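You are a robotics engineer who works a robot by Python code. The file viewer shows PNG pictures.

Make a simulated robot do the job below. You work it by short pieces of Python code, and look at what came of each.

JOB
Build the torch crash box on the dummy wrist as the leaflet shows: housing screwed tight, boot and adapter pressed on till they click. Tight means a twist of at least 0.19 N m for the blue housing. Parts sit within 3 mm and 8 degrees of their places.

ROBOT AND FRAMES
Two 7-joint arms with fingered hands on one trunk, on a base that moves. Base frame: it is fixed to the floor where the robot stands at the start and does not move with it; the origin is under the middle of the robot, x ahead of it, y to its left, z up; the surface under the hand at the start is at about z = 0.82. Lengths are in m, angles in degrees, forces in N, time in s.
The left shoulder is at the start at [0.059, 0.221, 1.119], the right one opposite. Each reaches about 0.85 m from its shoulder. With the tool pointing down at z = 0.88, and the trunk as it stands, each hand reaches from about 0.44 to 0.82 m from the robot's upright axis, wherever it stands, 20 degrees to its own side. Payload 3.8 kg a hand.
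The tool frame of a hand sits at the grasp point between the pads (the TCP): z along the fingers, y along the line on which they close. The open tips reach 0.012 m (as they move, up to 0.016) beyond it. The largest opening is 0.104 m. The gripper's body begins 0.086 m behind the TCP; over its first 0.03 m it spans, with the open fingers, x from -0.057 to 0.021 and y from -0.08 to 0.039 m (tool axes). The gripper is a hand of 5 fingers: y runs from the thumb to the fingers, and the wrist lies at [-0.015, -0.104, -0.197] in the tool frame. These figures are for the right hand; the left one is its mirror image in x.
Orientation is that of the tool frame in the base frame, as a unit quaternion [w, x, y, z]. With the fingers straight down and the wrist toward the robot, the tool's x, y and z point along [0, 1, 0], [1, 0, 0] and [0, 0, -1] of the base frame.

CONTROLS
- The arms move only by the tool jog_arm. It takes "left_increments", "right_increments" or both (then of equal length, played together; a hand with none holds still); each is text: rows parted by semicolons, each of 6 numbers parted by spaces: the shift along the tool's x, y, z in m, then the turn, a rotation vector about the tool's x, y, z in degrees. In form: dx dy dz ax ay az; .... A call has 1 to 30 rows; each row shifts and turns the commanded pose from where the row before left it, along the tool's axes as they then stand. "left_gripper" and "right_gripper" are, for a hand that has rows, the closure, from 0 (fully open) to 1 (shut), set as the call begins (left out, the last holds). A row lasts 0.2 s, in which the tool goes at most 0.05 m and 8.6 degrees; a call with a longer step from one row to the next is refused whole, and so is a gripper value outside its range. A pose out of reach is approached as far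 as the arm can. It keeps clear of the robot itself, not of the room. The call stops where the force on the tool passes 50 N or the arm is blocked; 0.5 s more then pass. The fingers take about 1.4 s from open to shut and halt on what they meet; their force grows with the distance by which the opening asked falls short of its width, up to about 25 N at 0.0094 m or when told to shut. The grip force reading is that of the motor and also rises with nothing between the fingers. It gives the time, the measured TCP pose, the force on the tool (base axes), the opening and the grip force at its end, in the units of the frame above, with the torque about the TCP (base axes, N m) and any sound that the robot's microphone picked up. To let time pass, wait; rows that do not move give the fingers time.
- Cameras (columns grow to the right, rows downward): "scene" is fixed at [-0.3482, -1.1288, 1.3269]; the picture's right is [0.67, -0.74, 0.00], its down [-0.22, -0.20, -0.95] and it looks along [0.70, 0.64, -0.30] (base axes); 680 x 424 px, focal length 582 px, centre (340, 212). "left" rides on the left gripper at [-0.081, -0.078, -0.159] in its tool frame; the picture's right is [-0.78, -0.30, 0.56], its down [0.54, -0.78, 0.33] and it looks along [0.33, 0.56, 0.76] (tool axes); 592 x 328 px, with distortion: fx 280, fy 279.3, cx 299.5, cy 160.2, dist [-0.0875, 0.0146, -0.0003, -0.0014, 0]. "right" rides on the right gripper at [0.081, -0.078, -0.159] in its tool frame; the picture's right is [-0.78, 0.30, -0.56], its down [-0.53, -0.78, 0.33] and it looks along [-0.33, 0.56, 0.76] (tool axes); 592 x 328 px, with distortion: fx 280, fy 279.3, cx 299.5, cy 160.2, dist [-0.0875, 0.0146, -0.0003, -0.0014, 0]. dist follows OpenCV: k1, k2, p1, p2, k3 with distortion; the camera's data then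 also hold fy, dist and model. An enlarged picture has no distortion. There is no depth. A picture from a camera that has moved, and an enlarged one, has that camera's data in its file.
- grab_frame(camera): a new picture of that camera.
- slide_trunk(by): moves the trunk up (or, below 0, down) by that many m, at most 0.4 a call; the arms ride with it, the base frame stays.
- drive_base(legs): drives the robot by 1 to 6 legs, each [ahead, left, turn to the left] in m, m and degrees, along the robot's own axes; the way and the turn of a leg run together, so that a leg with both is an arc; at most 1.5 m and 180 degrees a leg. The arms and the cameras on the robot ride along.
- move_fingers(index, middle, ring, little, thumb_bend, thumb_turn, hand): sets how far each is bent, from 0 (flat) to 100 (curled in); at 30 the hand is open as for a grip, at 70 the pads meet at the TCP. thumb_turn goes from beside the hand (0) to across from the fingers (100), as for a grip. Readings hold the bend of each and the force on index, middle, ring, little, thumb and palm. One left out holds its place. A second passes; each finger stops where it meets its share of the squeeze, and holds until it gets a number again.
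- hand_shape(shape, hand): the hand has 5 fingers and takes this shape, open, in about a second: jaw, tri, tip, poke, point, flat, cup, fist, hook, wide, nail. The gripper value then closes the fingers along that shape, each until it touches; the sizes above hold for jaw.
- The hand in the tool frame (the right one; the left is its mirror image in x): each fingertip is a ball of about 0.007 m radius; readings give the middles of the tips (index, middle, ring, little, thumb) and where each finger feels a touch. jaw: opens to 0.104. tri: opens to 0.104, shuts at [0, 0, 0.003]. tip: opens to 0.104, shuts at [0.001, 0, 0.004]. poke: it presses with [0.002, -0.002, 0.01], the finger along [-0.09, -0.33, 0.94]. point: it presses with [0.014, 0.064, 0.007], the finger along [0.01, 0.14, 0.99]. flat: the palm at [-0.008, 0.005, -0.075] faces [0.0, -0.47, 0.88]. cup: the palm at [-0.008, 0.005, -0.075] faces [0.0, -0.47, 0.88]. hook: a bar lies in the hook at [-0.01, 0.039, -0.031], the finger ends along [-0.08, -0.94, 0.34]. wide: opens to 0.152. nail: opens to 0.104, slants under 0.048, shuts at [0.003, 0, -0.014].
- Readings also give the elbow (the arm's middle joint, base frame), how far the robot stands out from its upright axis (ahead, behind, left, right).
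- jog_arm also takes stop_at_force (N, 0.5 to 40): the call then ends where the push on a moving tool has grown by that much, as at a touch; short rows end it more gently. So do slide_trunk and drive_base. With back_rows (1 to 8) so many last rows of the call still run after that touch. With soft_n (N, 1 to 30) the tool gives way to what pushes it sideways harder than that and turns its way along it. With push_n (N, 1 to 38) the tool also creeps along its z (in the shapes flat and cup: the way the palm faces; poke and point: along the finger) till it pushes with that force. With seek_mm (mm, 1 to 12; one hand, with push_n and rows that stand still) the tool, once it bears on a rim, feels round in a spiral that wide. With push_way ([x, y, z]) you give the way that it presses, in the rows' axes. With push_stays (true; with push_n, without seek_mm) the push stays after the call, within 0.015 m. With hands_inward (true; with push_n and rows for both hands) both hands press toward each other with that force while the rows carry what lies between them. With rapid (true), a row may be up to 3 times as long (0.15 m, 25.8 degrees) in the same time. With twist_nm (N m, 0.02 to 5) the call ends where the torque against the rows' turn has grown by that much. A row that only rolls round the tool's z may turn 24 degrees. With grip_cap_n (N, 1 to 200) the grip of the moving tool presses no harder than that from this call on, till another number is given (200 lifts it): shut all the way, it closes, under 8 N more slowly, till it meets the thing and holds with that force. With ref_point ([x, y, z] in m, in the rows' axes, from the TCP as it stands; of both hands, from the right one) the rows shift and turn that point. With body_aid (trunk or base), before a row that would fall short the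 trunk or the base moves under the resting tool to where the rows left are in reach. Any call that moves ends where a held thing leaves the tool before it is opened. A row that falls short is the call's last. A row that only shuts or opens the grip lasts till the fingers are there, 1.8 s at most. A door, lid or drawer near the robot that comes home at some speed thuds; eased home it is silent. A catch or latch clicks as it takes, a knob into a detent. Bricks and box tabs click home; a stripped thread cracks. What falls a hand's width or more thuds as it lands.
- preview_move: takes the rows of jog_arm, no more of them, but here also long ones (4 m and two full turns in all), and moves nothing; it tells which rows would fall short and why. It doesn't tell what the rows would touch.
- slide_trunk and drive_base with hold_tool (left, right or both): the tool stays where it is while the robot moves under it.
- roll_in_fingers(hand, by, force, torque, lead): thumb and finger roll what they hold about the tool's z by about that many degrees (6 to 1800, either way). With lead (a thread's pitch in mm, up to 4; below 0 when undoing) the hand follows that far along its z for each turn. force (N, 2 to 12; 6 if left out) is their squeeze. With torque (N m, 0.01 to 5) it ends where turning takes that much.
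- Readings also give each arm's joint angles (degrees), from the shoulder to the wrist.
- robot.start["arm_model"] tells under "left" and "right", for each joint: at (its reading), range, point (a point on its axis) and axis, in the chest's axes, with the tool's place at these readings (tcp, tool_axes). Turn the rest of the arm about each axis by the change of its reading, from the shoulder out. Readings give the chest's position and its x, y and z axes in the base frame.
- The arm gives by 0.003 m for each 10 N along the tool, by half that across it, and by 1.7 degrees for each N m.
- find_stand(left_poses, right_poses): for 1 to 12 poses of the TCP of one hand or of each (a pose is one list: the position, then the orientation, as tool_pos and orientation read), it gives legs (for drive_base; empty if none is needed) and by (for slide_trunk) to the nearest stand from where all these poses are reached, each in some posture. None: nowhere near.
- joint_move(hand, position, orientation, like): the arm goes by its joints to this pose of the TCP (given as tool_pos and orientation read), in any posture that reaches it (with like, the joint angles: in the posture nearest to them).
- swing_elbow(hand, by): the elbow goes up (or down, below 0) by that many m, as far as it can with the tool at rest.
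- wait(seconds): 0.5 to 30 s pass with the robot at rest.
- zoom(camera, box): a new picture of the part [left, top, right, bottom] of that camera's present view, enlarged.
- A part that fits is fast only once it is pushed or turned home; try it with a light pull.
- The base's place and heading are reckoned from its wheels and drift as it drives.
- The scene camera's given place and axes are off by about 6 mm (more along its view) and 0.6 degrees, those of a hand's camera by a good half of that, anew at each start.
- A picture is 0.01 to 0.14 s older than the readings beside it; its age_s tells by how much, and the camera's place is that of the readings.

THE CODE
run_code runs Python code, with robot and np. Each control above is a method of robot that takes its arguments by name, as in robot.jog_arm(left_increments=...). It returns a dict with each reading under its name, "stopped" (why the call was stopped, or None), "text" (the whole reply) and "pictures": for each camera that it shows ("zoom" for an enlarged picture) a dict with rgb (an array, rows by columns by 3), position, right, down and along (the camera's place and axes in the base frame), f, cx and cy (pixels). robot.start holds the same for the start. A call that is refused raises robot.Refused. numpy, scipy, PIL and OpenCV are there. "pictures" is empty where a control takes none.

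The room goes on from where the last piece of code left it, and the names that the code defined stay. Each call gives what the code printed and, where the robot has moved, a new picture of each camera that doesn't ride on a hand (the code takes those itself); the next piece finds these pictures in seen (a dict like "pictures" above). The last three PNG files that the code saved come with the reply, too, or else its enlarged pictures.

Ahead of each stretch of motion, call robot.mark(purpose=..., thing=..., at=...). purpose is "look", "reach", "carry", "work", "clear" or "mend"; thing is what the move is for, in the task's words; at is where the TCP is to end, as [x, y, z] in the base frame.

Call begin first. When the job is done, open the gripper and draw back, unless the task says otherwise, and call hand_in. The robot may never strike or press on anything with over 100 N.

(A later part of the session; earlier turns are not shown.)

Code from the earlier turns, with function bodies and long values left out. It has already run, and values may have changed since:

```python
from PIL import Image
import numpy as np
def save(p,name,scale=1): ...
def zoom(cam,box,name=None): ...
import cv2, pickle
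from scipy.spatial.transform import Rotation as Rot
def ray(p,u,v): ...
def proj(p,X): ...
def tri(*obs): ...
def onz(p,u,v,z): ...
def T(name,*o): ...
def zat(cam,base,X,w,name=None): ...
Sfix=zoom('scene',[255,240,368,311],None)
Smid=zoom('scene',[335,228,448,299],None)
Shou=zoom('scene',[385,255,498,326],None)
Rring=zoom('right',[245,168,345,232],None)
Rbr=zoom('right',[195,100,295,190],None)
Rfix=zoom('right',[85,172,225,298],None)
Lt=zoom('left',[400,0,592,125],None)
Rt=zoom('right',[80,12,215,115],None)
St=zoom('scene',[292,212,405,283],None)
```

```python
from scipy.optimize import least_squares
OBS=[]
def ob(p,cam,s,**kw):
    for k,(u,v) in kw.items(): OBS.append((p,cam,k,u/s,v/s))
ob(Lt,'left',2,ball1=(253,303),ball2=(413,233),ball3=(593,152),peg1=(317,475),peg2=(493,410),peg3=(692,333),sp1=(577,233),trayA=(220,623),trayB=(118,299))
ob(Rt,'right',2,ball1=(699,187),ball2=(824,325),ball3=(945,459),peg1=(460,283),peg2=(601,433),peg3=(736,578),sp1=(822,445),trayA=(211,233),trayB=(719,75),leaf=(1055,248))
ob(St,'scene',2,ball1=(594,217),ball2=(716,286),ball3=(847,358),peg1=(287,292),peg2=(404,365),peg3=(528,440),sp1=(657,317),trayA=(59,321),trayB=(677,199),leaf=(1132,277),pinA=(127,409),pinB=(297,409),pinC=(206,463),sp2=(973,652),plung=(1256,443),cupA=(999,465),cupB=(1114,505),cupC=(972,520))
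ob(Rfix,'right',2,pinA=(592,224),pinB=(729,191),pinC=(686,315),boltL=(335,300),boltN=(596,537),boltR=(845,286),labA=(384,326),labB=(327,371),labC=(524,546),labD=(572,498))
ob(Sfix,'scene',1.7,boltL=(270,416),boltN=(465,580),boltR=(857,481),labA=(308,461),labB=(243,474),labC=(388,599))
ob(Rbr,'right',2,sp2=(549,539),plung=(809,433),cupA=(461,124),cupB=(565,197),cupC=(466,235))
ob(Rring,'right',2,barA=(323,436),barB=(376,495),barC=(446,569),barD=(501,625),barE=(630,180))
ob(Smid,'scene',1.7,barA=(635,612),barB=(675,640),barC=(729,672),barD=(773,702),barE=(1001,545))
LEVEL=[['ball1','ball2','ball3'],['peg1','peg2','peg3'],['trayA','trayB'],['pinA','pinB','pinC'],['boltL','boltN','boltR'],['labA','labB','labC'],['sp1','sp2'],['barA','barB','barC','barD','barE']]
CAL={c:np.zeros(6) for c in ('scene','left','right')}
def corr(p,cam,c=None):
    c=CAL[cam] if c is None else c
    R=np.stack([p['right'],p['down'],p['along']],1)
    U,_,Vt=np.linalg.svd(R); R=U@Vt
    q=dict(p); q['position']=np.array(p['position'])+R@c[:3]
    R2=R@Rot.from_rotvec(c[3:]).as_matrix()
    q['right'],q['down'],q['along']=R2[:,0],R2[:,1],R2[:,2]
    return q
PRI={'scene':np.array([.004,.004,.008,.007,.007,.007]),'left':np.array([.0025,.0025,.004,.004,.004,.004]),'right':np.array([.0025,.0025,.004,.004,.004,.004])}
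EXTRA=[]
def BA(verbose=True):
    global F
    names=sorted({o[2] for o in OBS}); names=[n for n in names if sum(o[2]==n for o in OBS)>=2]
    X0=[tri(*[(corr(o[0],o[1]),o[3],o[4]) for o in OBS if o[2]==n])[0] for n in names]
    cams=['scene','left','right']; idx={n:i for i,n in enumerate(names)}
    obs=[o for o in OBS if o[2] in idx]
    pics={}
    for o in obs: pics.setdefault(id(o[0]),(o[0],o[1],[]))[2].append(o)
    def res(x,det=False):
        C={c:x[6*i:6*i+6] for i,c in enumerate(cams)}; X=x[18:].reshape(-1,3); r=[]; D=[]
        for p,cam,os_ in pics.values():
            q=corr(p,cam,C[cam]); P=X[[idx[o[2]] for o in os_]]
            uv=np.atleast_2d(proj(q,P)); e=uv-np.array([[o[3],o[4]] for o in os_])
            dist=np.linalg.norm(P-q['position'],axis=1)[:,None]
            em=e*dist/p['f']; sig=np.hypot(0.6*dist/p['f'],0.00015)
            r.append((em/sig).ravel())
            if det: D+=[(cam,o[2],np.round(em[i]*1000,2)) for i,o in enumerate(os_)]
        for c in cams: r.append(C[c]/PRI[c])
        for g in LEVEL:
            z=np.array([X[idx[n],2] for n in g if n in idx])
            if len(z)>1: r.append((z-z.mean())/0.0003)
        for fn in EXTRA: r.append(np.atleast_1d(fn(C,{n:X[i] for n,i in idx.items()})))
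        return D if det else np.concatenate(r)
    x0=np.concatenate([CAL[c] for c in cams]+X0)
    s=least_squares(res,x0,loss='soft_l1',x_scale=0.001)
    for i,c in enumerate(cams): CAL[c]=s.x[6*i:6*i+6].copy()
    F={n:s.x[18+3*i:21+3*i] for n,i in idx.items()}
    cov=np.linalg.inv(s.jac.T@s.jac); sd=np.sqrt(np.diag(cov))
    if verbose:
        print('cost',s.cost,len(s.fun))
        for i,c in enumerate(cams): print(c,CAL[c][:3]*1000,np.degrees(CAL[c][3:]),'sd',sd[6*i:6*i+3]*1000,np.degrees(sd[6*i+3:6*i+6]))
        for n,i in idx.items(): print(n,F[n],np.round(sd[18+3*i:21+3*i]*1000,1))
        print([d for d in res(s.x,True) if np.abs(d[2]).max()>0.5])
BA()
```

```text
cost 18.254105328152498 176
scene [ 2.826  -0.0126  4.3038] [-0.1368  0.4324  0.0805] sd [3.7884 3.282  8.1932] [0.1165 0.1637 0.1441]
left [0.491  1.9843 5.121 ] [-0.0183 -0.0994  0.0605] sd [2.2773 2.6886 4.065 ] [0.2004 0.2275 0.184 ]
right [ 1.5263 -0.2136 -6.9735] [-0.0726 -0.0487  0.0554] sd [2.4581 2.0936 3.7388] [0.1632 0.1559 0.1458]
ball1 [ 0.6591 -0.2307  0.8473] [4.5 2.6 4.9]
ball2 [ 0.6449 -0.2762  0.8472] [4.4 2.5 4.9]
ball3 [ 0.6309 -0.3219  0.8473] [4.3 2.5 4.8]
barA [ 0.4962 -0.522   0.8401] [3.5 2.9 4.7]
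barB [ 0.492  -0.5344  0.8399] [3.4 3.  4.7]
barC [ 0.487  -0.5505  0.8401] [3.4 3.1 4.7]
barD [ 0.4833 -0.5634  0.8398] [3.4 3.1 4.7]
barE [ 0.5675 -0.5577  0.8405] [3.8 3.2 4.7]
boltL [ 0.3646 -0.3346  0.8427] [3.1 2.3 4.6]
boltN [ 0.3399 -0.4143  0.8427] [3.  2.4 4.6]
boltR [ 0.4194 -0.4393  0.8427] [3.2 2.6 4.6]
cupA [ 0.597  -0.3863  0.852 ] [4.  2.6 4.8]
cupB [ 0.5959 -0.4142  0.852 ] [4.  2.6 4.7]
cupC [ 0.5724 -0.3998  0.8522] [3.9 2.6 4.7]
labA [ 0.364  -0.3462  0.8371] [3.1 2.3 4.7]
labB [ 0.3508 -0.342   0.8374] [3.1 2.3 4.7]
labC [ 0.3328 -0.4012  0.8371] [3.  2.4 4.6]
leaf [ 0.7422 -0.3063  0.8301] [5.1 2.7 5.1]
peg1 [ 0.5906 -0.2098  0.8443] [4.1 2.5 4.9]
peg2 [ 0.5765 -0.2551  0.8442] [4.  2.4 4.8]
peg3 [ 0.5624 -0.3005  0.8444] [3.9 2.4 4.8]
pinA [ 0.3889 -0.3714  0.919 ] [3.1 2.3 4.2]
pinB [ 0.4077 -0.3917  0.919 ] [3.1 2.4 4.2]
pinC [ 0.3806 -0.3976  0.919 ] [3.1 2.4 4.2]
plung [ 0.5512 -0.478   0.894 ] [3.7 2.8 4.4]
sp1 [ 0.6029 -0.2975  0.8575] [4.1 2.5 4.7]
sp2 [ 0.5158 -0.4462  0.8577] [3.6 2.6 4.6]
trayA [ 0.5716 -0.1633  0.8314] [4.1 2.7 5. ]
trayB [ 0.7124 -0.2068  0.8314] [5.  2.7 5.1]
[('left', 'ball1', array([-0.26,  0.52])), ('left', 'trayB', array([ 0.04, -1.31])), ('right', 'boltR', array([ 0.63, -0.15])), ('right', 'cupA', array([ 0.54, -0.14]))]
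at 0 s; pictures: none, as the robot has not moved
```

```python
from scipy.spatial import cKDTree
def circ(c,r,n=(0,0,1),N=200):
    n=np.array(n,float); n/=np.linalg.norm(n); a=np.cross(n,[0,1,0.]); a/=np.linalg.norm(a); b=np.cross(n,a)
    t=np.linspace(0,2*np.pi,N); return np.array(c)+r*(np.outer(np.cos(t),a)+np.outer(np.sin(t),b))
def overlay(p,cam,curves,name,s=2,crop=None,pts=None):
    q=corr(p,cam); im=cv2.resize(p['rgb'],None,fx=s,fy=s,interpolation=cv2.INTER_CUBIC)
    for c in curves:
        uv=np.atleast_2d(proj(q,c))*s-0.5
        cv2.polylines(im,[np.round(uv*16).astype(np.int32)],False,(0,255,255),1,cv2.LINE_AA,4)
    for X in (pts if pts is not None else []):
        u,v=proj(q,X)*s-0.5; cv2.drawMarker(im,(int(round(u)),int(round(v))),(255,0,255),cv2.MARKER_CROSS,10,1)
    if crop: im=im[crop[1]:crop[3],crop[0]:crop[2]]
    if name: Image.fromarray(im).save(name)
    return im
def copper(p,box=None):
    h=cv2.cvtColor(p['rgb'],cv2.COLOR_RGB2HSV)
    m=(h[...,0]>5)&(h[...,0]<17)&(h[...,1]>120)&(h[...,2]>50)
    v,u=np.nonzero(m); P=np.stack([u+.5,v+.5],1)
    if box: P=P[(P[:,0]>box[0])&(P[:,0]<box[2])&(P[:,1]>box[1])&(P[:,1]<box[3])]
    return P
def fitring(views,x0):
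    def res(x):
        C=circ(x[:3],x[5],(x[3],x[4],1),1500); r=[]
        for p,cam,P in views:
            q=corr(p,cam); d,_=cKDTree(proj(q,C)).query(P)
            r.append(d*np.linalg.norm(x[:3]-q['position'])/p['f']*1000/np.sqrt(len(P)/500))
        return np.concatenate(r)
    s=least_squares(res,x0,x_scale=[.001,.001,.001,.03,.03,.001],diff_step=1e-4,loss='soft_l1',f_scale=2); return s.x
Pr=copper(Rring,(200,40,380,220)); Ps=copper(Shou,(150,140,350,200))
xr=fitring([(Rring,'right',Pr),(Shou,'scene',Ps)],np.array([.55,-.555,.843,.2,0.02,.027]))
print(xr,np.degrees(np.arctan(np.hypot(xr[3],xr[4]))))
overlay(Rring,'right',[circ(xr[:3],xr[5],(xr[3],xr[4],1))],'z1.png')
overlay(Shou,'scene',[circ(xr[:3],xr[5],(xr[3],xr[4],1))],'z2.png')
C0=(F['pinA']+F['pinB']+F['pinC'])/3; print(C0,[np.linalg.norm(F[k]-C0) for k in('pinA','pinB','pinC')])
def H(c,z): return np.array([c[0],c[1],z])
overlay(Sfix,'scene',[circ(H(C0,.8835),.0255),circ(H(C0,.8685),.033),circ(H(C0,.859),.033)]+[circ(H(F[k],.8835),.004) for k in('pinA','pinB','pinC')],'z3.png')
```

```text
[ 0.5489 -0.5547  0.8411  0.2236  0.1463  0.0281] 14.961106975118312
[ 0.3924 -0.3869  0.919 ] [np.float64(0.015895491347948248), np.float64(0.0159795025524341), np.float64(0.01593819878381083)]
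at 0 s; pictures: z1.png, z2.png, z3.png
```

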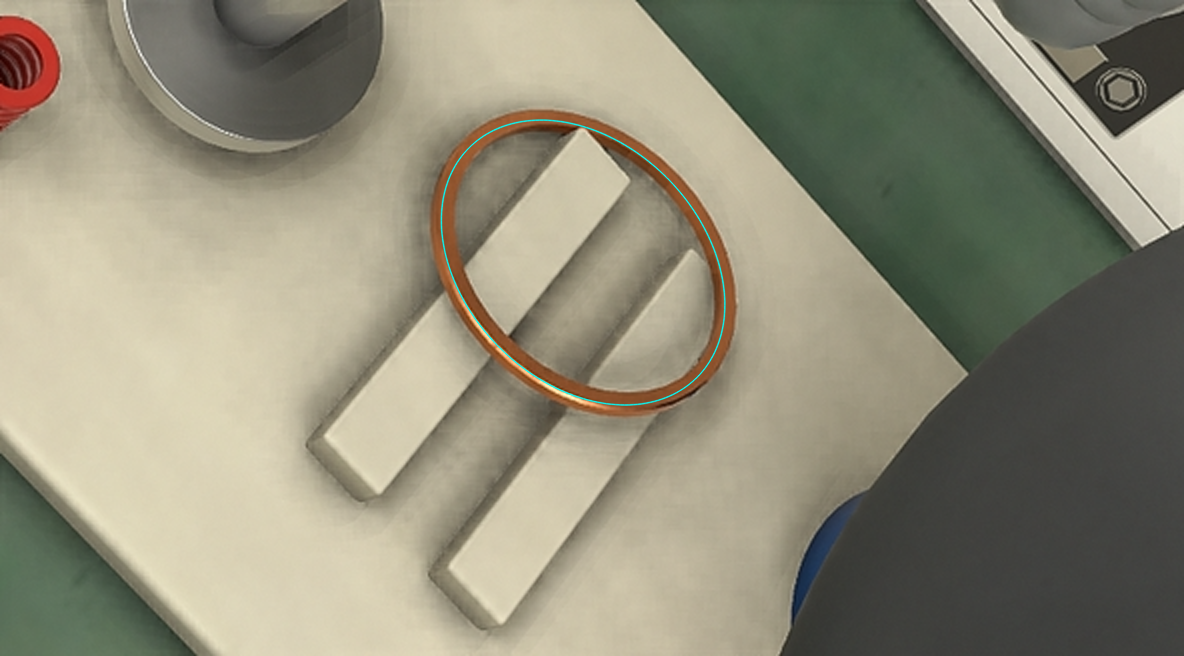

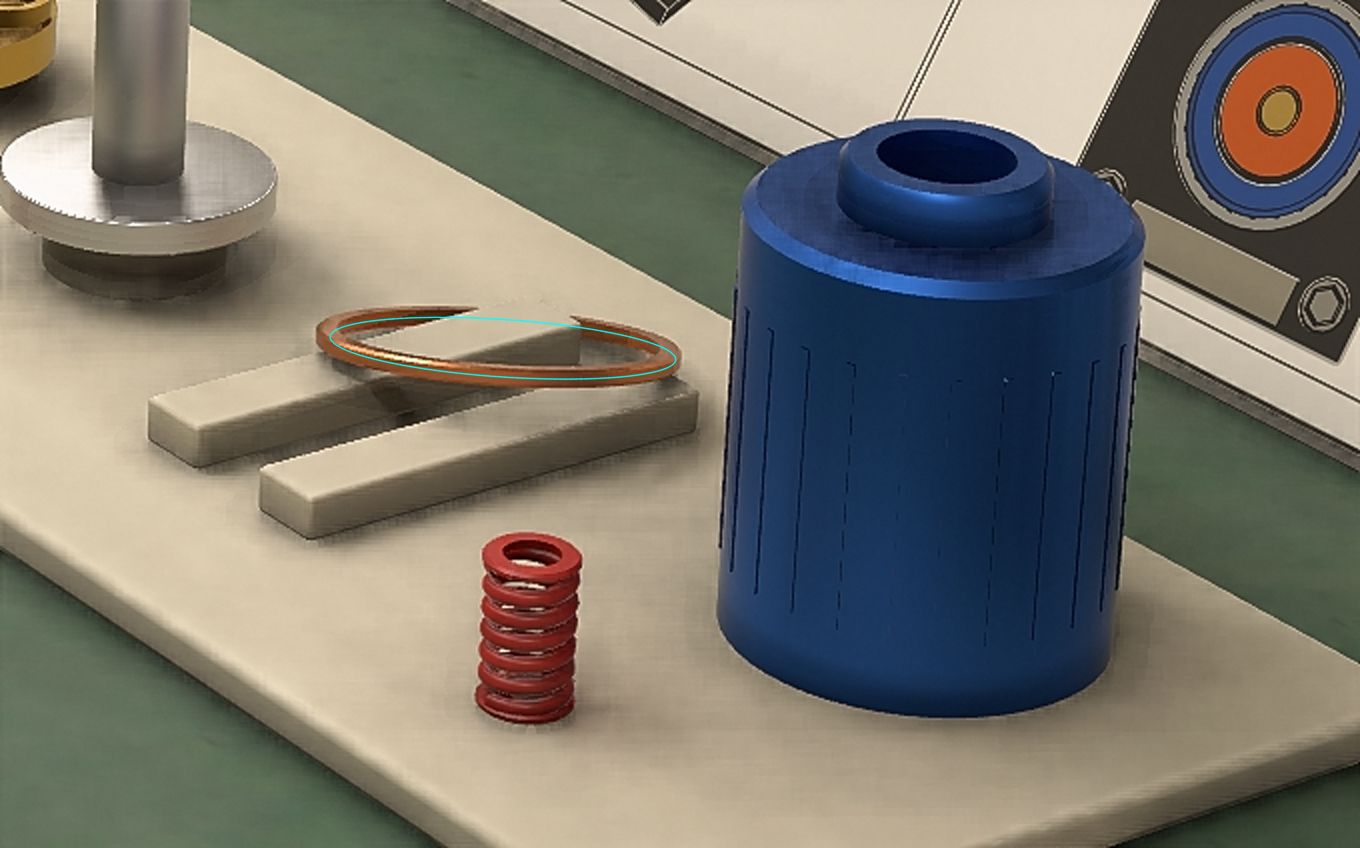

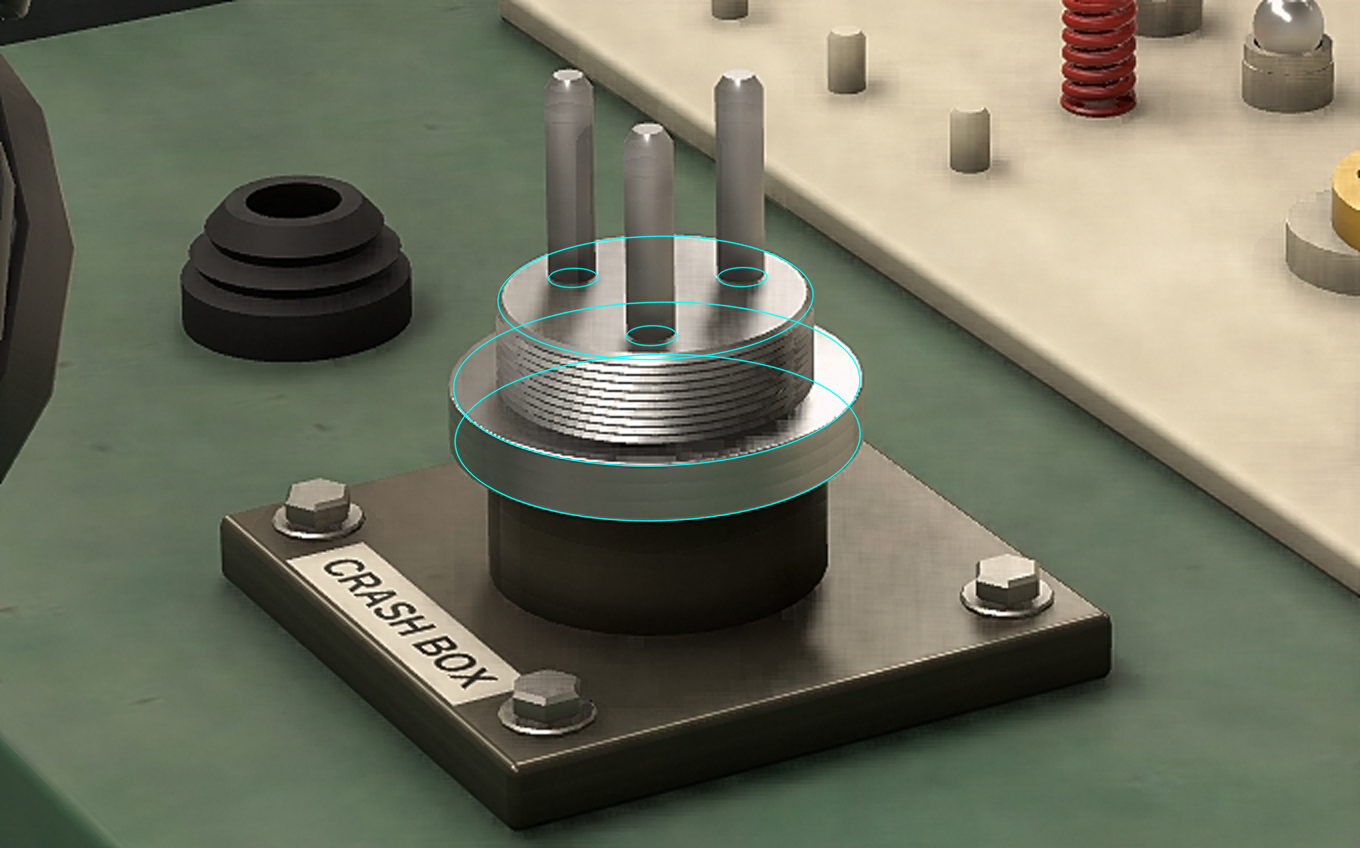

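```python
cS=lambda p:corr(p,'scene'); cR=lambda p:corr(p,'right'); cL=lambda p:corr(p,'left')
ZT=0.832
sp3=onz(cS(Shou),532/2,551/2,0.8576); print('sp3',sp3)
hb=onz(cS(Shou),914/2,(716-76)/2,ZT); print('housing base guess',hb)
def fitcircles(views,x0,model):
    # views: list of (pic,cam,scale,{circle index:[pts]}); model(x)-> list of (c,r,n)
    def res(x):
        M=model(x); r=[]
        for p,cam,s,D in views:
            q=corr(p,cam)
            for i,P in D.items():
                c,rad,n=M[i]; n=np.array(n,float); n/=np.linalg.norm(n)
                uv=proj(q,circ(c,rad,n,720)); P=np.array(P,float)/s
                _,j=cKDTree(uv[:-1]).query(P); a=uv[j]; t=uv[j+1]-uv[j-1 if False else j]; t/=np.linalg.norm(t,axis=1)[:,None]
                r.append(((P-a)[:,0]*t[:,1]-(P-a)[:,1]*t[:,0])*np.linalg.norm(np.array(c)-q['position'])/p['f']*1000)
        return np.concatenate(r)
    s=least_squares(res,x0,x_scale=0.001,loss='soft_l1',f_scale=0.3); return s.x,np.sqrt(np.mean(s.fun**2))
UP=(0,0,1)
x,e=fitcircles([(Shou,'scene',2,{0:[(717,612),(760,675),(850,707),(950,716),(1050,698),(1110,645)],1:[(741,213),(800,268),(900,294),(1000,297),(1100,277),(1144,238)],2:[(877,153),(947,128),(1017,159),(947,183)],3:[(838,195),(890,237),(960,248),(1025,234),(1054,205)]})],
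  np.array([hb[0],hb[1],.031,.90,.011,.915,.017,.903]),lambda x:[((x[0],x[1],ZT),x[2],UP),((x[0],x[1],x[3]),x[2],UP),((x[0],x[1],x[5]),x[4],UP),((x[0],x[1],x[7]),x[6],UP)])
print('housing',x,e); HOU=x
Rboot=zoom('right',[45,115,105,175],None); Lboot=zoom('left',[515,125,590,185],None); Rad=zoom('right',[205,0,265,35],None)
save(Rboot,'z1.png',1.5); save(Lboot,'z2.png',1.5); save(Rad,'z3.png',1.5)
```

```text
sp3 [ 0.4613 -0.618   0.8576]
housing base guess [ 0.5192 -0.6505  0.832 ]
housing [ 0.5231 -0.6478  0.0297  0.9003  0.0104  0.9105  0.016   0.9026] 0.3960731456577578
at 0 s; pictures: z1.png, z2.png, z3.png
```

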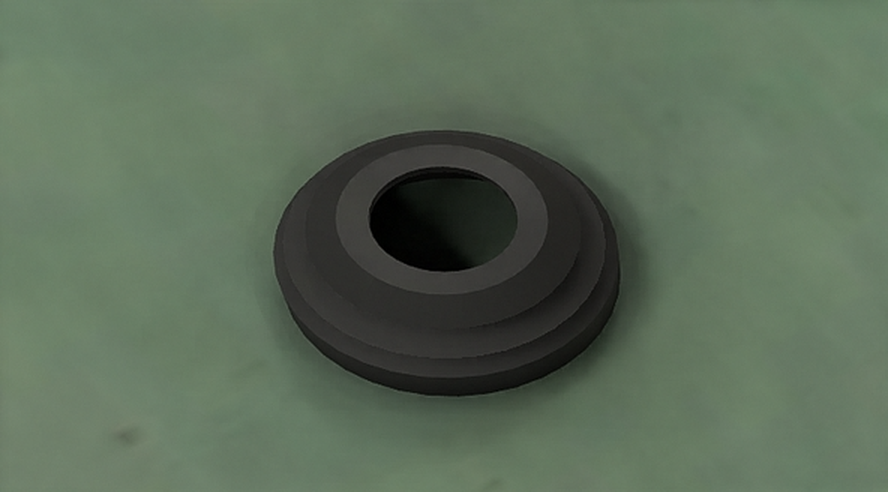

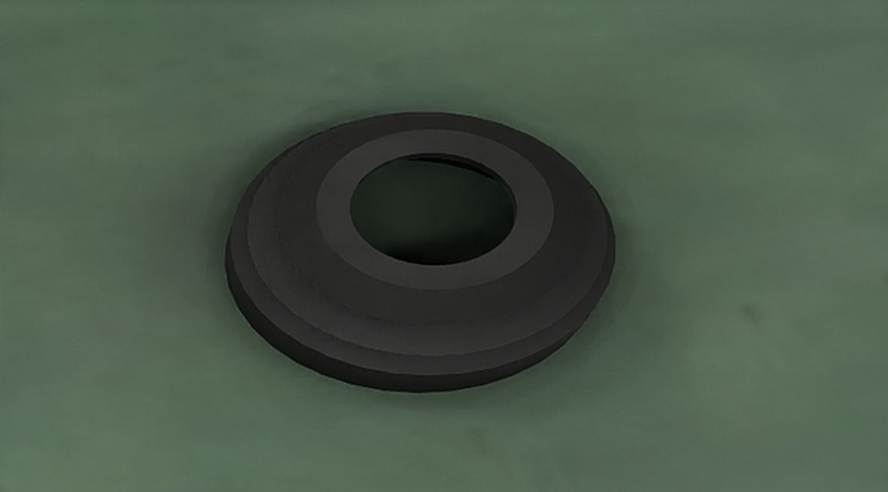

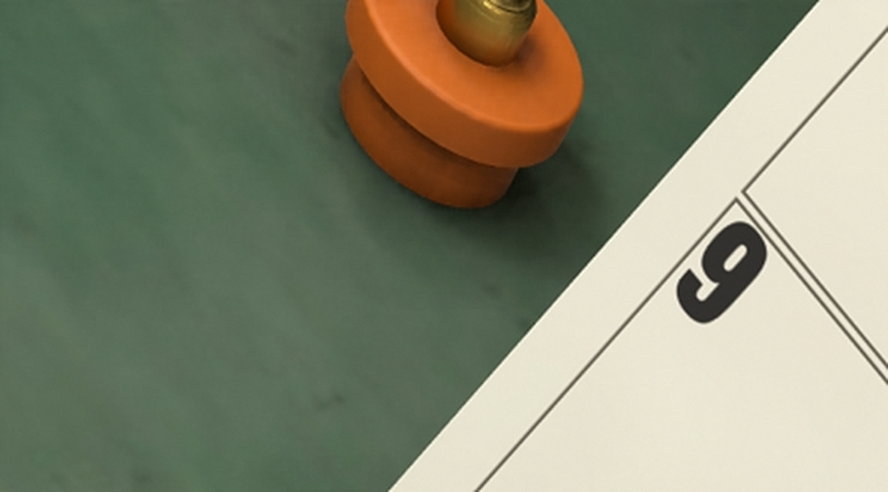

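```python
ob(Rboot,'right',1.5,boot=(444,218)); ob(Lboot,'left',1.5,boot=(433,208)); ob(Sfix,'scene',2,boot=(293,200))
BA(False); print(F['boot'],F['pinA'],CAL)
print('adapter approx',onz(cR(Rad),487/1.5,45/1.5,0.857))
ST=dict(robot.start)
LOG=[]
def q2R(q): return Rot.from_quat([q[1],q[2],q[3],q[0]]).as_matrix()
def R2q(R): q=Rot.from_matrix(R).as_quat(); return [float(q[3]),float(q[0]),float(q[1]),float(q[2])]
def pose(): return np.array(ST['right_tool_pos'],float),q2R(ST['right_orientation'])
def Ry(yaw,n=(0,0,1)):
    z=-np.array(n,float); z/=np.linalg.norm(z); a=np.radians(yaw); y=np.array([np.cos(a),np.sin(a),0.]); y[2]=-(y[:2]@z[:2])/z[2]; y/=np.linalg.norm(y)
    return np.stack([np.cross(y,z),y,z],1)
def upd(r,show=True):
    ST.update({k:v for k,v in r.items() if k!='pictures'}); LOG.append({k:v for k,v in r.items() if k!='pictures'})
    if show:
        p,R=pose(); 
        print('t',ST['clock'],'stop',r.get('stopped'),'pos',p,'yaw %.1f'%np.degrees(np.arctan2(R[1,1],R[0,1])),'z',R[:,2],'F',ST['right_force'],'T',ST['right_torque'],'w',ST['right_grip_width'],'gf',ST['right_gripper_force'],'ff',ST['right_finger forces'],'J',ST['right_joint angles'])
        ex=[l for l in r['text'].split('\n') if not l.startswith(('left_','right_','clock','trunk travel','robot x','stands out','chest'))]
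        if ex: print('  >>',ex)
    return r
robot.mark(purpose='reach',thing='copper ring',at=[0.549,-0.555,0.843])
r=upd(robot.hand_shape(shape='tip',hand='right'))
print(r['text'])
R1=robot.grab_frame(camera='right')['pictures']['right']; save(R1,'z1.png',2)
a=zoom('scene',[280,60,440,190]); save(a,'z2.png',1.5)
```

```text
[ 0.4402 -0.2461  0.8474] [ 0.389  -0.3715  0.919 ] {'scene': array([ 0.0033, -0.0001,  0.0051, -0.0025,  0.0072,  0.0016]), 'left': array([ 0.0004,  0.0022,  0.0055,  0.0004, -0.0015,  0.0014]), 'right': array([ 0.0016, -0.0001, -0.0067, -0.0008, -0.0013,  0.0009])}
adapter approx [ 0.8465 -0.2801  0.857 ]
t 0.9 stop None pos [ 0.4051 -0.4465  1.0787] yaw 0.1 z [ 0.0014 -0.0014 -1.    ] F [0.4, 0.8, 0.2] T [-0.02, 0.01, -0.03] w 0.0982 gf 0.0 ff [0.0, 0.1, 0.0, 0.0, 0.0, 0.0] J [26.0, 60.5, 34.8, 117.2, 69.2, -111.3, 9.1]
clock: 0.9
left_tool_pos: [0.4297, -0.0343, 1.082]
left_orientation: [0.0, 0.707, 0.707, 0.0]
left_force: [-0.3, -0.4, 0.2]
left_torque: [0.01, -0.04, 0.01]
left_grip_width: 0.1033
left_gripper_force: 0.0
left_shape: jaw
left_bend: [30.0, 30.0, 30.0, 30.0, 30.0, 97.0]
left_finger forces: [0.0, 0.0, 0.1, 0.1, 0.0, 0.0]
left_fingertips: [[-0.0058, 0.058, 0.0026], [0.0112, 0.0599, 0.0046], [0.028, 0.0598, -0.0007], [0.0429, 0.0576, -0.0186], [-0.0005, -0.0584, 0.0023]]
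left_joint angles: [100.7, 16.0, -63.1, 113.0, 61.2, -115.2, 82.1]
left_elbow: [0.3479, 0.2736, 1.1363]
right_tool_pos: [0.4051, -0.4465, 1.0787]
right_orientation: [0.001, 0.707, 0.708, 0.0]
right_force: [0.4, 0.8, 0.2]
right_torque: [-0.02, 0.01, -0.03]
right_grip_width: 0.0982
right_gripper_force: 0.0
right_shape: tip
right_bend: [31.0, 90.0, 93.0, 92.0, 30.0, 97.0]
right_finger forces: [0.0, 0.1, 0.0, 0.0, 0.0, 0.0]
right_fingertips: [[0.0002, 0.0589, 0.002], [-0.009, -0.0041, -0.0421], [-0.0253, -0.0073, -0.0533], [-0.0367, -0.0078, -0.055], [-0.0001, -0.0589, 0.0026]]
right_joint angles: [26.0, 60.5, 34.8, 117.2, 69.2, -111.3, 9.1]
right_elbow: [0.1182, -0.4836, 1.0001]
trunk travel left (down, up): [-0.2, 0.256]
robot x, y, heading: [0.0013, -0.0017, -0.1]
stands out: [0.505, 0.316, 0.342, 0.551]
chest position: [0.0195, 0.0005, 1.1264]
chest axes: [[0.9851, 0.0, -0.1721], [0.0, 1.0, 0.0001], [0.1721, -0.0001, 0.9851]]
at 1 s; pictures: scene, z1.png, z2.png
```

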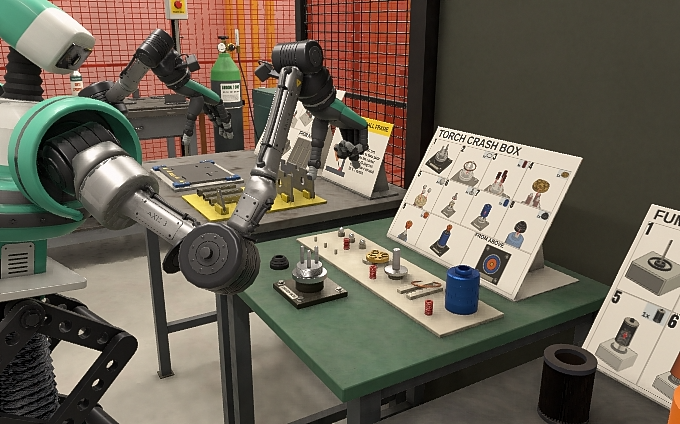

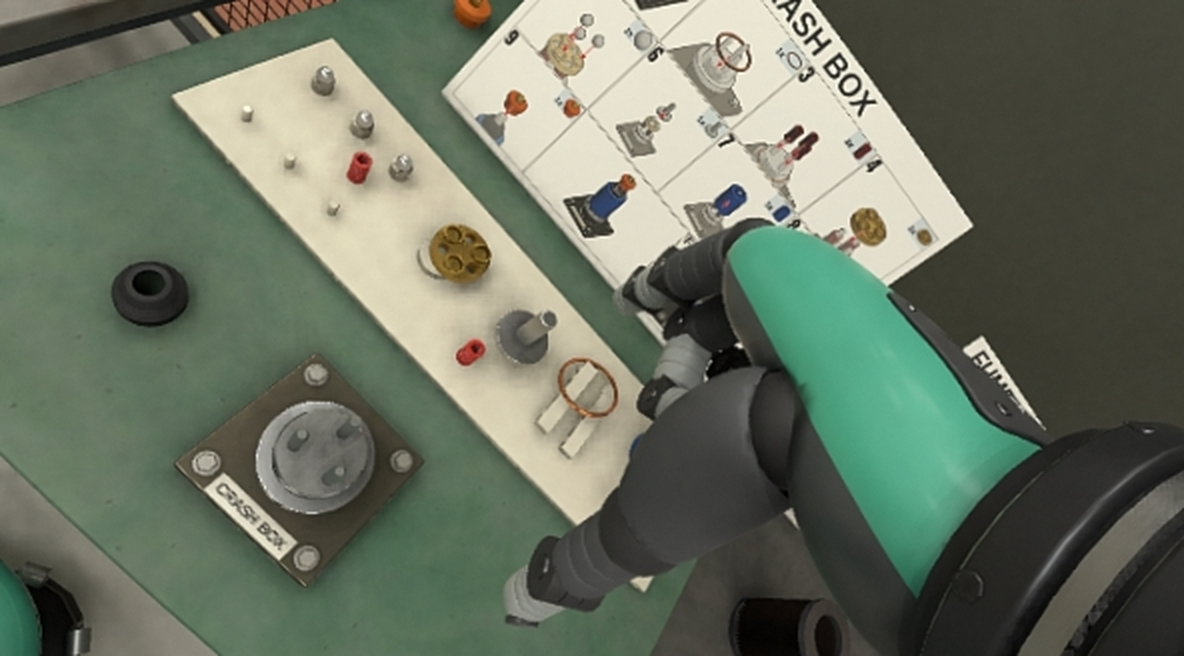

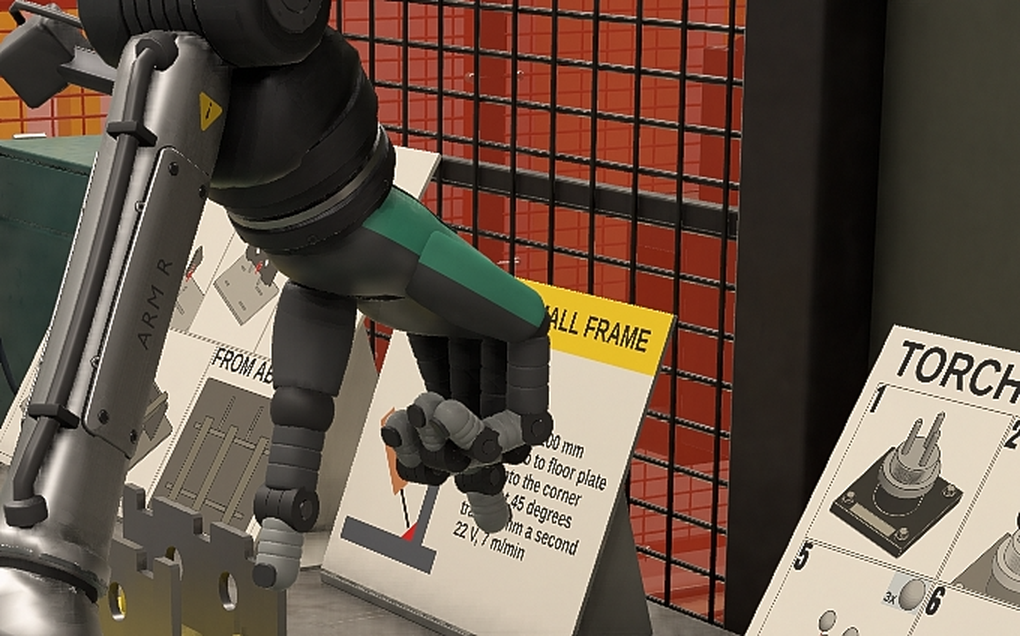

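```python
r=upd(robot.move_fingers(hand='right',index=41,thumb_bend=41,middle=18))
print(ST['right_fingertips'],ST['right_bend'],ST['right_shape'])
R1=robot.grab_frame(camera='right')['pictures']['right']
def tipsW():
    p,R=pose(); return [p+R@np.array(t) for t in ST['right_fingertips']]
def sph(p,cam,c,r=0.007):
    q=corr(p,cam); return circ(c,r,np.array(c)-q['position'],60)
Rh=zoom('right',[215,110,395,325]); overlay(Rh,'right',[sph(Rh,'right',t) for t in tipsW()],'z1.png')
Sh=zoom('scene',[290,110,403,181]); overlay(Sh,'scene',[sph(Sh,'scene',t) for t in tipsW()],'z2.png')
```

```text
t 2.2 stop None pos [ 0.4052 -0.4466  1.0786] yaw 0.1 z [ 0.0014 -0.0014 -1.    ] F [-0.4, -0.9, 0.2] T [0.02, -0.02, 0.02] w 0.0803 gf 0.1 ff [0.0, 0.0, 0.0, 0.1, 0.0, 0.1] J [26.0, 60.5, 34.8, 117.1, 69.2, -111.2, 9.1]
[[0.0067, 0.0497, 0.0051], [-0.0101, 0.0134, -0.019], [-0.0251, -0.007, -0.0552], [-0.0368, -0.0082, -0.0602], [0.0034, -0.0461, 0.002]] [37.0, 75.0, 95.0, 95.0, 41.0, 97.0] fingers
at 2 s; pictures: scene, z1.png, z2.png
```

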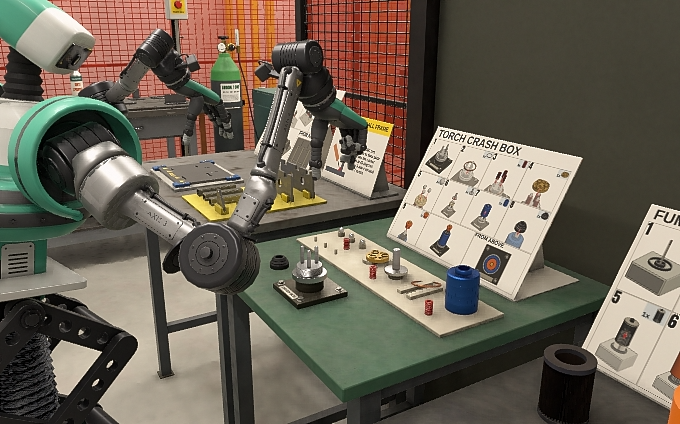

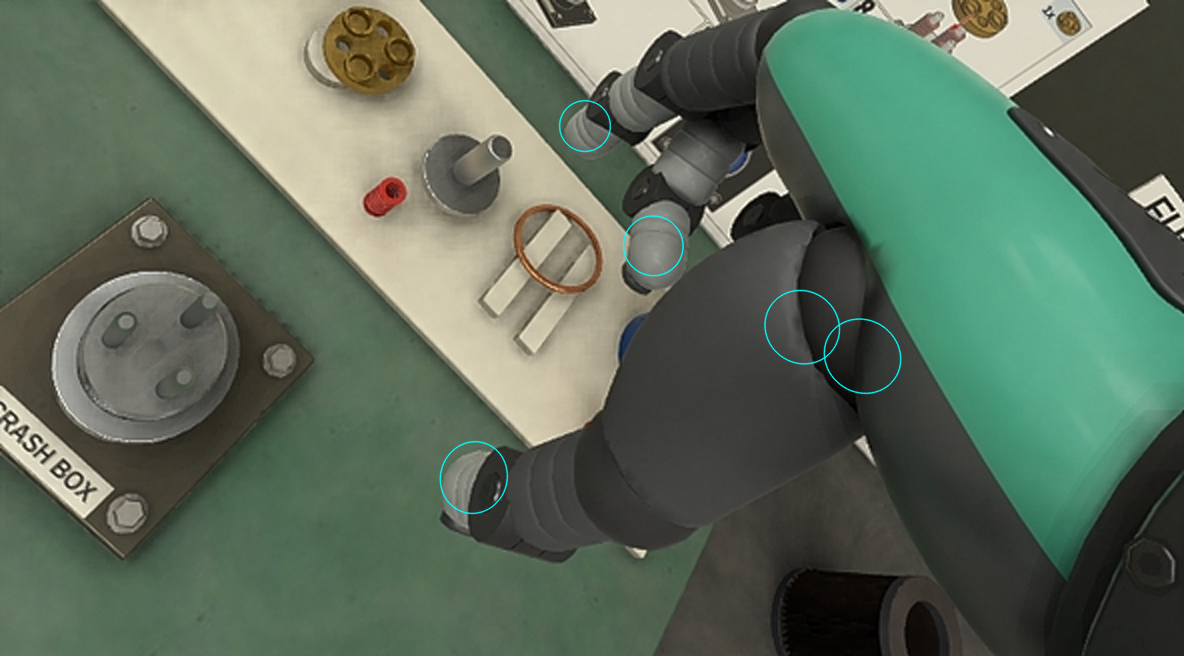

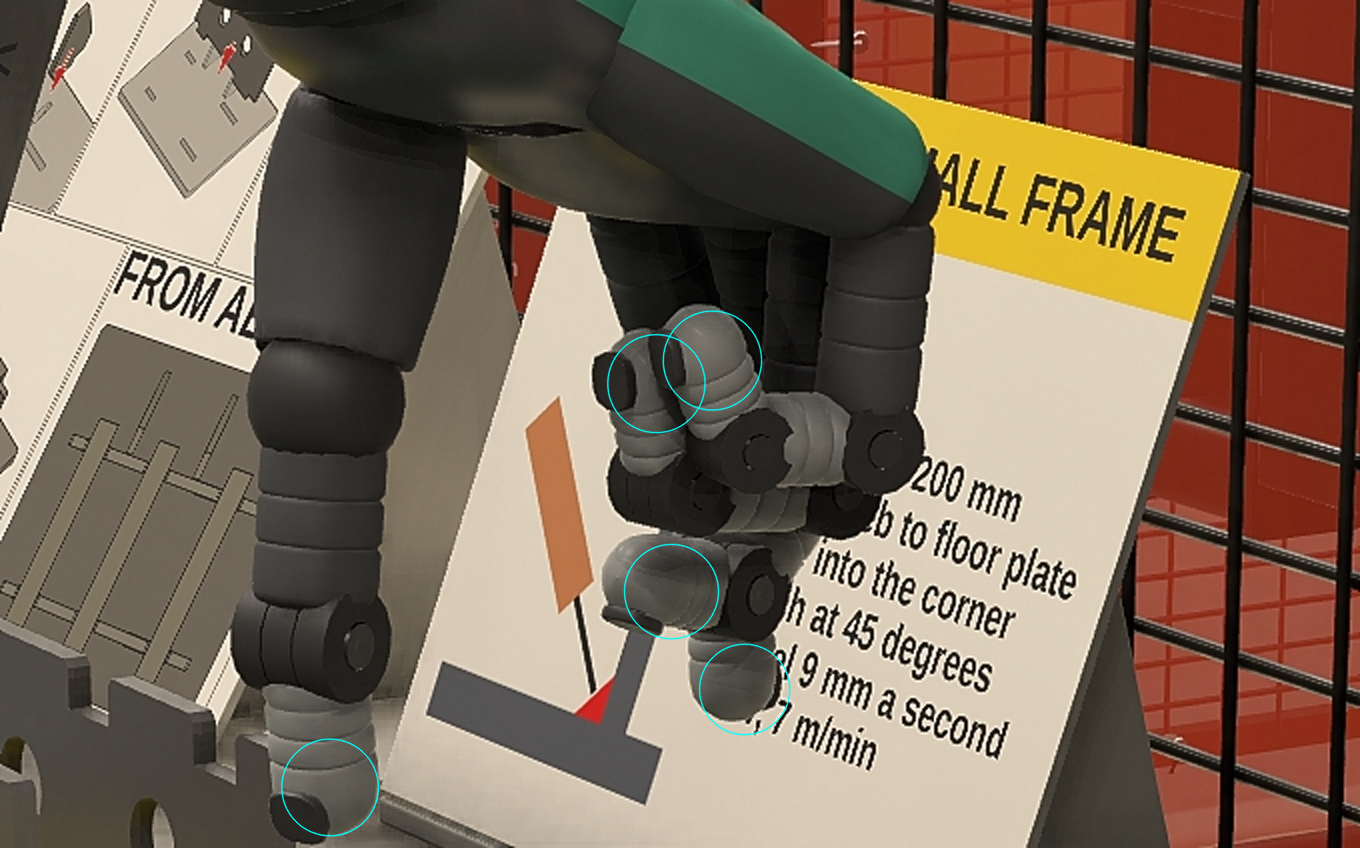

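```python
from scipy.spatial.transform import Slerp
def rows_of(poses,start=None):
    p,R=start if start else pose(); out=[]
    for P,Q in poses:
        d=R.T@(np.array(P)-p); a=np.degrees(Rot.from_matrix(R.T@Q).as_rotvec())
        out.append(' '.join('%.5f'%v for v in d)+' '+' '.join('%.3f'%v for v in a)); p,R=np.array(P),Q
    return '; '.join(out)
def path(wps,v=0.035,w=7.0,blend=0.04,start=None,nmin=2):
    p0,R0=start if start else pose()
    P=[p0]+[np.array(x[0],float) for x in wps]; Rs=[R0]
    for x in wps: Rs.append(Rs[-1] if x[1] is None else x[1])
    # dense polyline, then smoothed corners
    L=[max(np.linalg.norm(P[i+1]-P[i])/v,np.degrees(Rot.from_matrix(Rs[i].T@Rs[i+1]).magnitude())/w,1e-3) for i in range(len(P)-1)]
    s=np.concatenate([[0],np.cumsum(L)]); sl=Slerp(s,Rot.from_matrix(Rs)); P=np.array(P)
    def at(t):
        for i in range(1,len(P)-1):
            la=np.linalg.norm(P[i]-P[i-1]); lb=np.linalg.norm(P[i+1]-P[i])
            if min(la,lb)<1e-5: continue
            b=min(blend,la/2,lb/2); ta=s[i]-L[i-1]*b/la; tb=s[i]+L[i]*b/lb
            if ta<t<tb:
                A=P[i]+(P[i-1]-P[i])*b/la; B=P[i]+(P[i+1]-P[i])*b/lb
                u=0.5*(t-ta)/(s[i]-ta) if t<s[i] else 0.5+0.5*(t-s[i])/(tb-s[i])
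                return (1-u)**2*A+2*u*(1-u)*P[i]+u*u*B
        return np.array([np.interp(t,s,P[:,k]) for k in range(3)])
    n=max(nmin,int(np.ceil(s[-1]+2)))
    while True:
        wt=np.ones(n); 
        if n>=4: wt[0]=.4; wt[1]=.8; wt[-1]=.3; wt[-2]=.7
        T=np.cumsum(wt)/wt.sum()*s[-1]; T[-1]=s[-1]
        ps=[(at(t),sl(min(t,s[-1])).as_matrix()) for t in T]
        pp=[(p0,R0)]+ps
        ok=all(np.linalg.norm(pp[i+1][0]-pp[i][0])<0.0495 and np.degrees(Rot.from_matrix(pp[i][1].T@pp[i+1][1]).magnitude())<8.5 for i in range(n))
        if ok: return ps
        n+=1
def go(wps,grip=None,v=0.035,w=7.0,blend=0.04,show=True,still=0,**kw):
    ps=path(wps,v,w,blend); ps+= [ps[-1]]*still
    assert len(ps)<=30,len(ps)
    if grip is not None: kw['right_gripper']=grip
    return upd(robot.jog_arm(right_increments=rows_of(ps),**kw),show)
def prev(wps,**kw):
    ps=path(wps,**kw); r=robot.preview_move(right_increments=rows_of(ps)); print(len(ps),r['text'][:700]); return r
nr=np.array([xr[3],xr[4],1]); nr/=np.linalg.norm(nr); Rg=Ry(-55,nr)
pg=xr[:3]-Rg@np.array([0.004,0,0.003])
prev([(pg+nr*0.10,Rg),(pg,Rg)])
for yaw in (-90,-60,-30,0,30,60):
    print(yaw,end=' '); prev([(H(C0,0.96),Ry(yaw)),(H(C0,0.88),None)])
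```

```text
13 every row is in reach
right fingertips at the last pose, as now bent (base frame): [[0.577, -0.594, 0.837], [0.549, -0.57, 0.864], [0.534, -0.557, 0.904], [0.525, -0.562, 0.912], [0.521, -0.518, 0.841]]
-90 18 every row is in reach
right fingertips at the last pose, as now bent (base frame): [[0.398, -0.436, 0.875], [0.382, -0.4, 0.898], [0.367, -0.38, 0.935], [0.355, -0.379, 0.94], [0.395, -0.341, 0.877]]
-60 13 every row is in reach
right fingertips at the last pose, as now bent (base frame): [[0.421, -0.426, 0.875], [0.39, -0.403, 0.898], [0.367, -0.393, 0.935], [0.356, -0.398, 0.94], [0.371, -0.345, 0.877]]
-30 9 every row is in reach
right fingertips at the last pose, as now bent (base frame): [[0.437, -0.406, 0.875], [0.398, -0.402, 0.898], [0.373, -0.405, 0.935], [0.367, -0.415, 0.94], [0.354, -0.361, 0.877]]
0 9 every row is in reach
right fingertips at the last pose, as now bent (base frame): [[0.441, -0.381, 0.875], [0.405, -0.397, 0.898], [0.385, -0.412, 0.935], [0.384, -0.424, 0.94], [0.346, -0.384, 0.877]]
30 9 every row is in reach
right fingertips at the last pose, as now bent (base frame): [[0.431, -0.357, 0.875], [0.408, -0.389, 0.898], [0.398, -0.412, 0.935], [0.403, -0.423, 0.94], [0.35, -0.407, 0.877]]
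60 13 every row is in reach
right fingertips at the last pose, as now bent (base frame): [[0.411, -0.342, 0.875], [0.407, -0.381, 0.898], [0.41, -0.406, 0.935], [0.42, -0.413, 0.94], [0.366, -0.425, 0.877]]
at 2 s; pictures: scene
```

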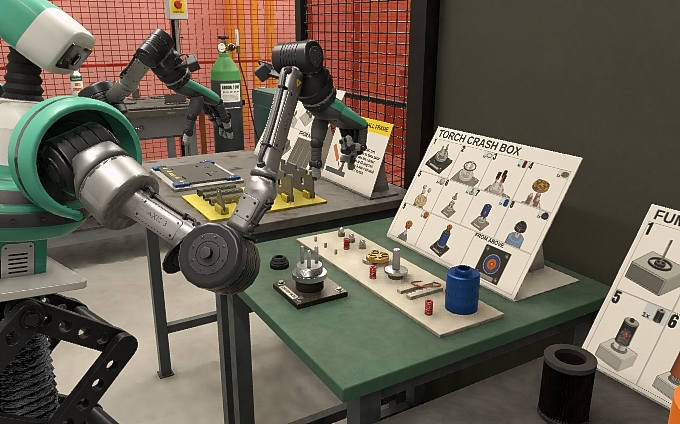

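```python
robot.mark(purpose='reach',thing='copper ring',at=[float(v) for v in pg])
go([(pg+nr*0.09,Rg)])
print(ST['right_fingertips'],ST['right_bend'],ST['robot x, y, heading'],ST['chest position'])
R2=robot.grab_frame(camera='right')['pictures']['right']
overlay(R2,'right',[sph(R2,'right',t) for t in tipsW()]+[circ(xr[:3],xr[5],nr)],'z1.png',pts=list(F.values()))
```

```text
t 5.0 stop None pos [ 0.5633 -0.5438  0.9319] yaw -55.1 z [-0.218  -0.1393 -0.966 ] F [0.1, -0.1, -0.6] T [0.02, 0.02, 0.01] w 0.0762 gf 0.1 ff [0.1, 0.0, 0.0, 0.0, 0.0, 0.0] J [62.3, 53.5, -30.1, 76.5, 22.1, -99.9, 45.7]
  >> ["right joints allow a turn about the tool's z of: [60.0, -100.0]"]
[[0.0054, 0.0446, 0.0052], [-0.0111, 0.0753, -0.0002], [-0.0251, -0.007, -0.0552], [-0.0366, -0.0089, -0.0597], [0.0016, -0.0463, 0.0028]] [40.0, 20.0, 95.0, 95.0, 43.0, 97.0] [0.0013, -0.0017, -0.1] [0.0201, 0.0003, 1.127]
Traceback (most recent call last):
  File "code15", line 6, in <module>
    overlay(R2,'right',[sph(R2,'right',t) for t in tipsW()]+[circ(xr[:3],xr[5],nr)],'z1.png',pts=list(F.values()))
    ~~~~~~~^^^^^^^^^^^^^^^^^^^^^^^^^^^^^^^^^^^^^^^^^^^^^^^^^^^^^^^^^^^^^^^^^^^^^^^^^^^^^^^^^^^^^^^^^^^^^^^^^^^^^^^
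  File "code10", line 12, in overlay
    u,v=proj(q,X)*s-0.5; cv2.drawMarker(im,(int(round(u)),int(round(v))),(255,0,255),cv2.MARKER_CROSS,10,1)
                         ~~~~~~~~~~~~~~^^^^^^^^^^^^^^^^^^^^^^^^^^^^^^^^^^^^^^^^^^^^^^^^^^^^^^^^^^^^^^^^^^^^
cv2.error: OpenCV(4.12.0) :-1: error: (-5:Bad argument) in function 'drawMarker'
> Overload resolution failed:
>  - Can't parse 'position'. Sequence item with index 0 has a wrong type
>  - Can't parse 'position'. Sequence item with index 0 has a wrong type
at 5 s; pictures: scene
```

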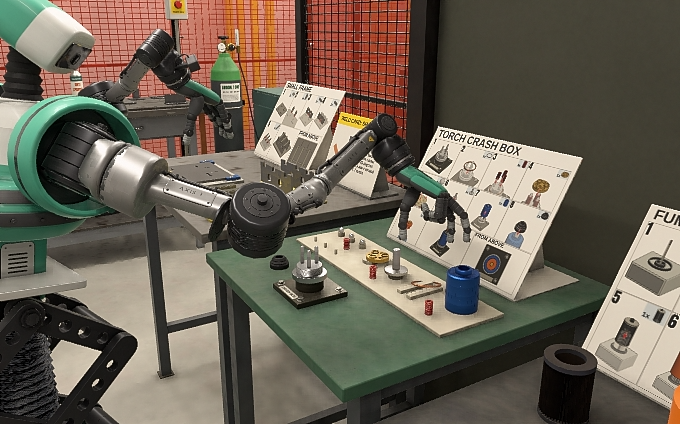

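```python
def overlay(p,cam,curves,name,s=2,crop=None,pts=None):
    q=corr(p,cam); im=cv2.resize(p['rgb'],None,fx=s,fy=s,interpolation=cv2.INTER_CUBIC)
    for c in curves:
        uv=np.atleast_2d(proj(q,c))*s-0.5
        if np.abs(uv).max()>2e4: continue
        cv2.polylines(im,[np.round(uv*16).astype(np.int32)],False,(0,255,255),1,cv2.LINE_AA,4)
    for X in (pts if pts is not None else []):
        u,v=proj(q,X)*s-0.5
        if abs(u)<5e3 and abs(v)<5e3 and (X-q['position'])@q['along']>0: cv2.drawMarker(im,(int(round(u)),int(round(v))),(255,0,255),cv2.MARKER_CROSS,10,1)
    if crop: im=im[crop[1]:crop[3],crop[0]:crop[2]]
    if name: Image.fromarray(im).save(name)
    return im
overlay(R2,'right',[sph(R2,'right',t) for t in tipsW()]+[circ(xr[:3],xr[5],nr)],'z1.png',pts=list(F.values()))
Sh2=zoom('scene',[380,190,493,261]); overlay(Sh2,'scene',[sph(Sh2,'scene',t) for t in tipsW()],'z2.png')
```

```text
at 5 s; pictures: z1.png, z2.png
```

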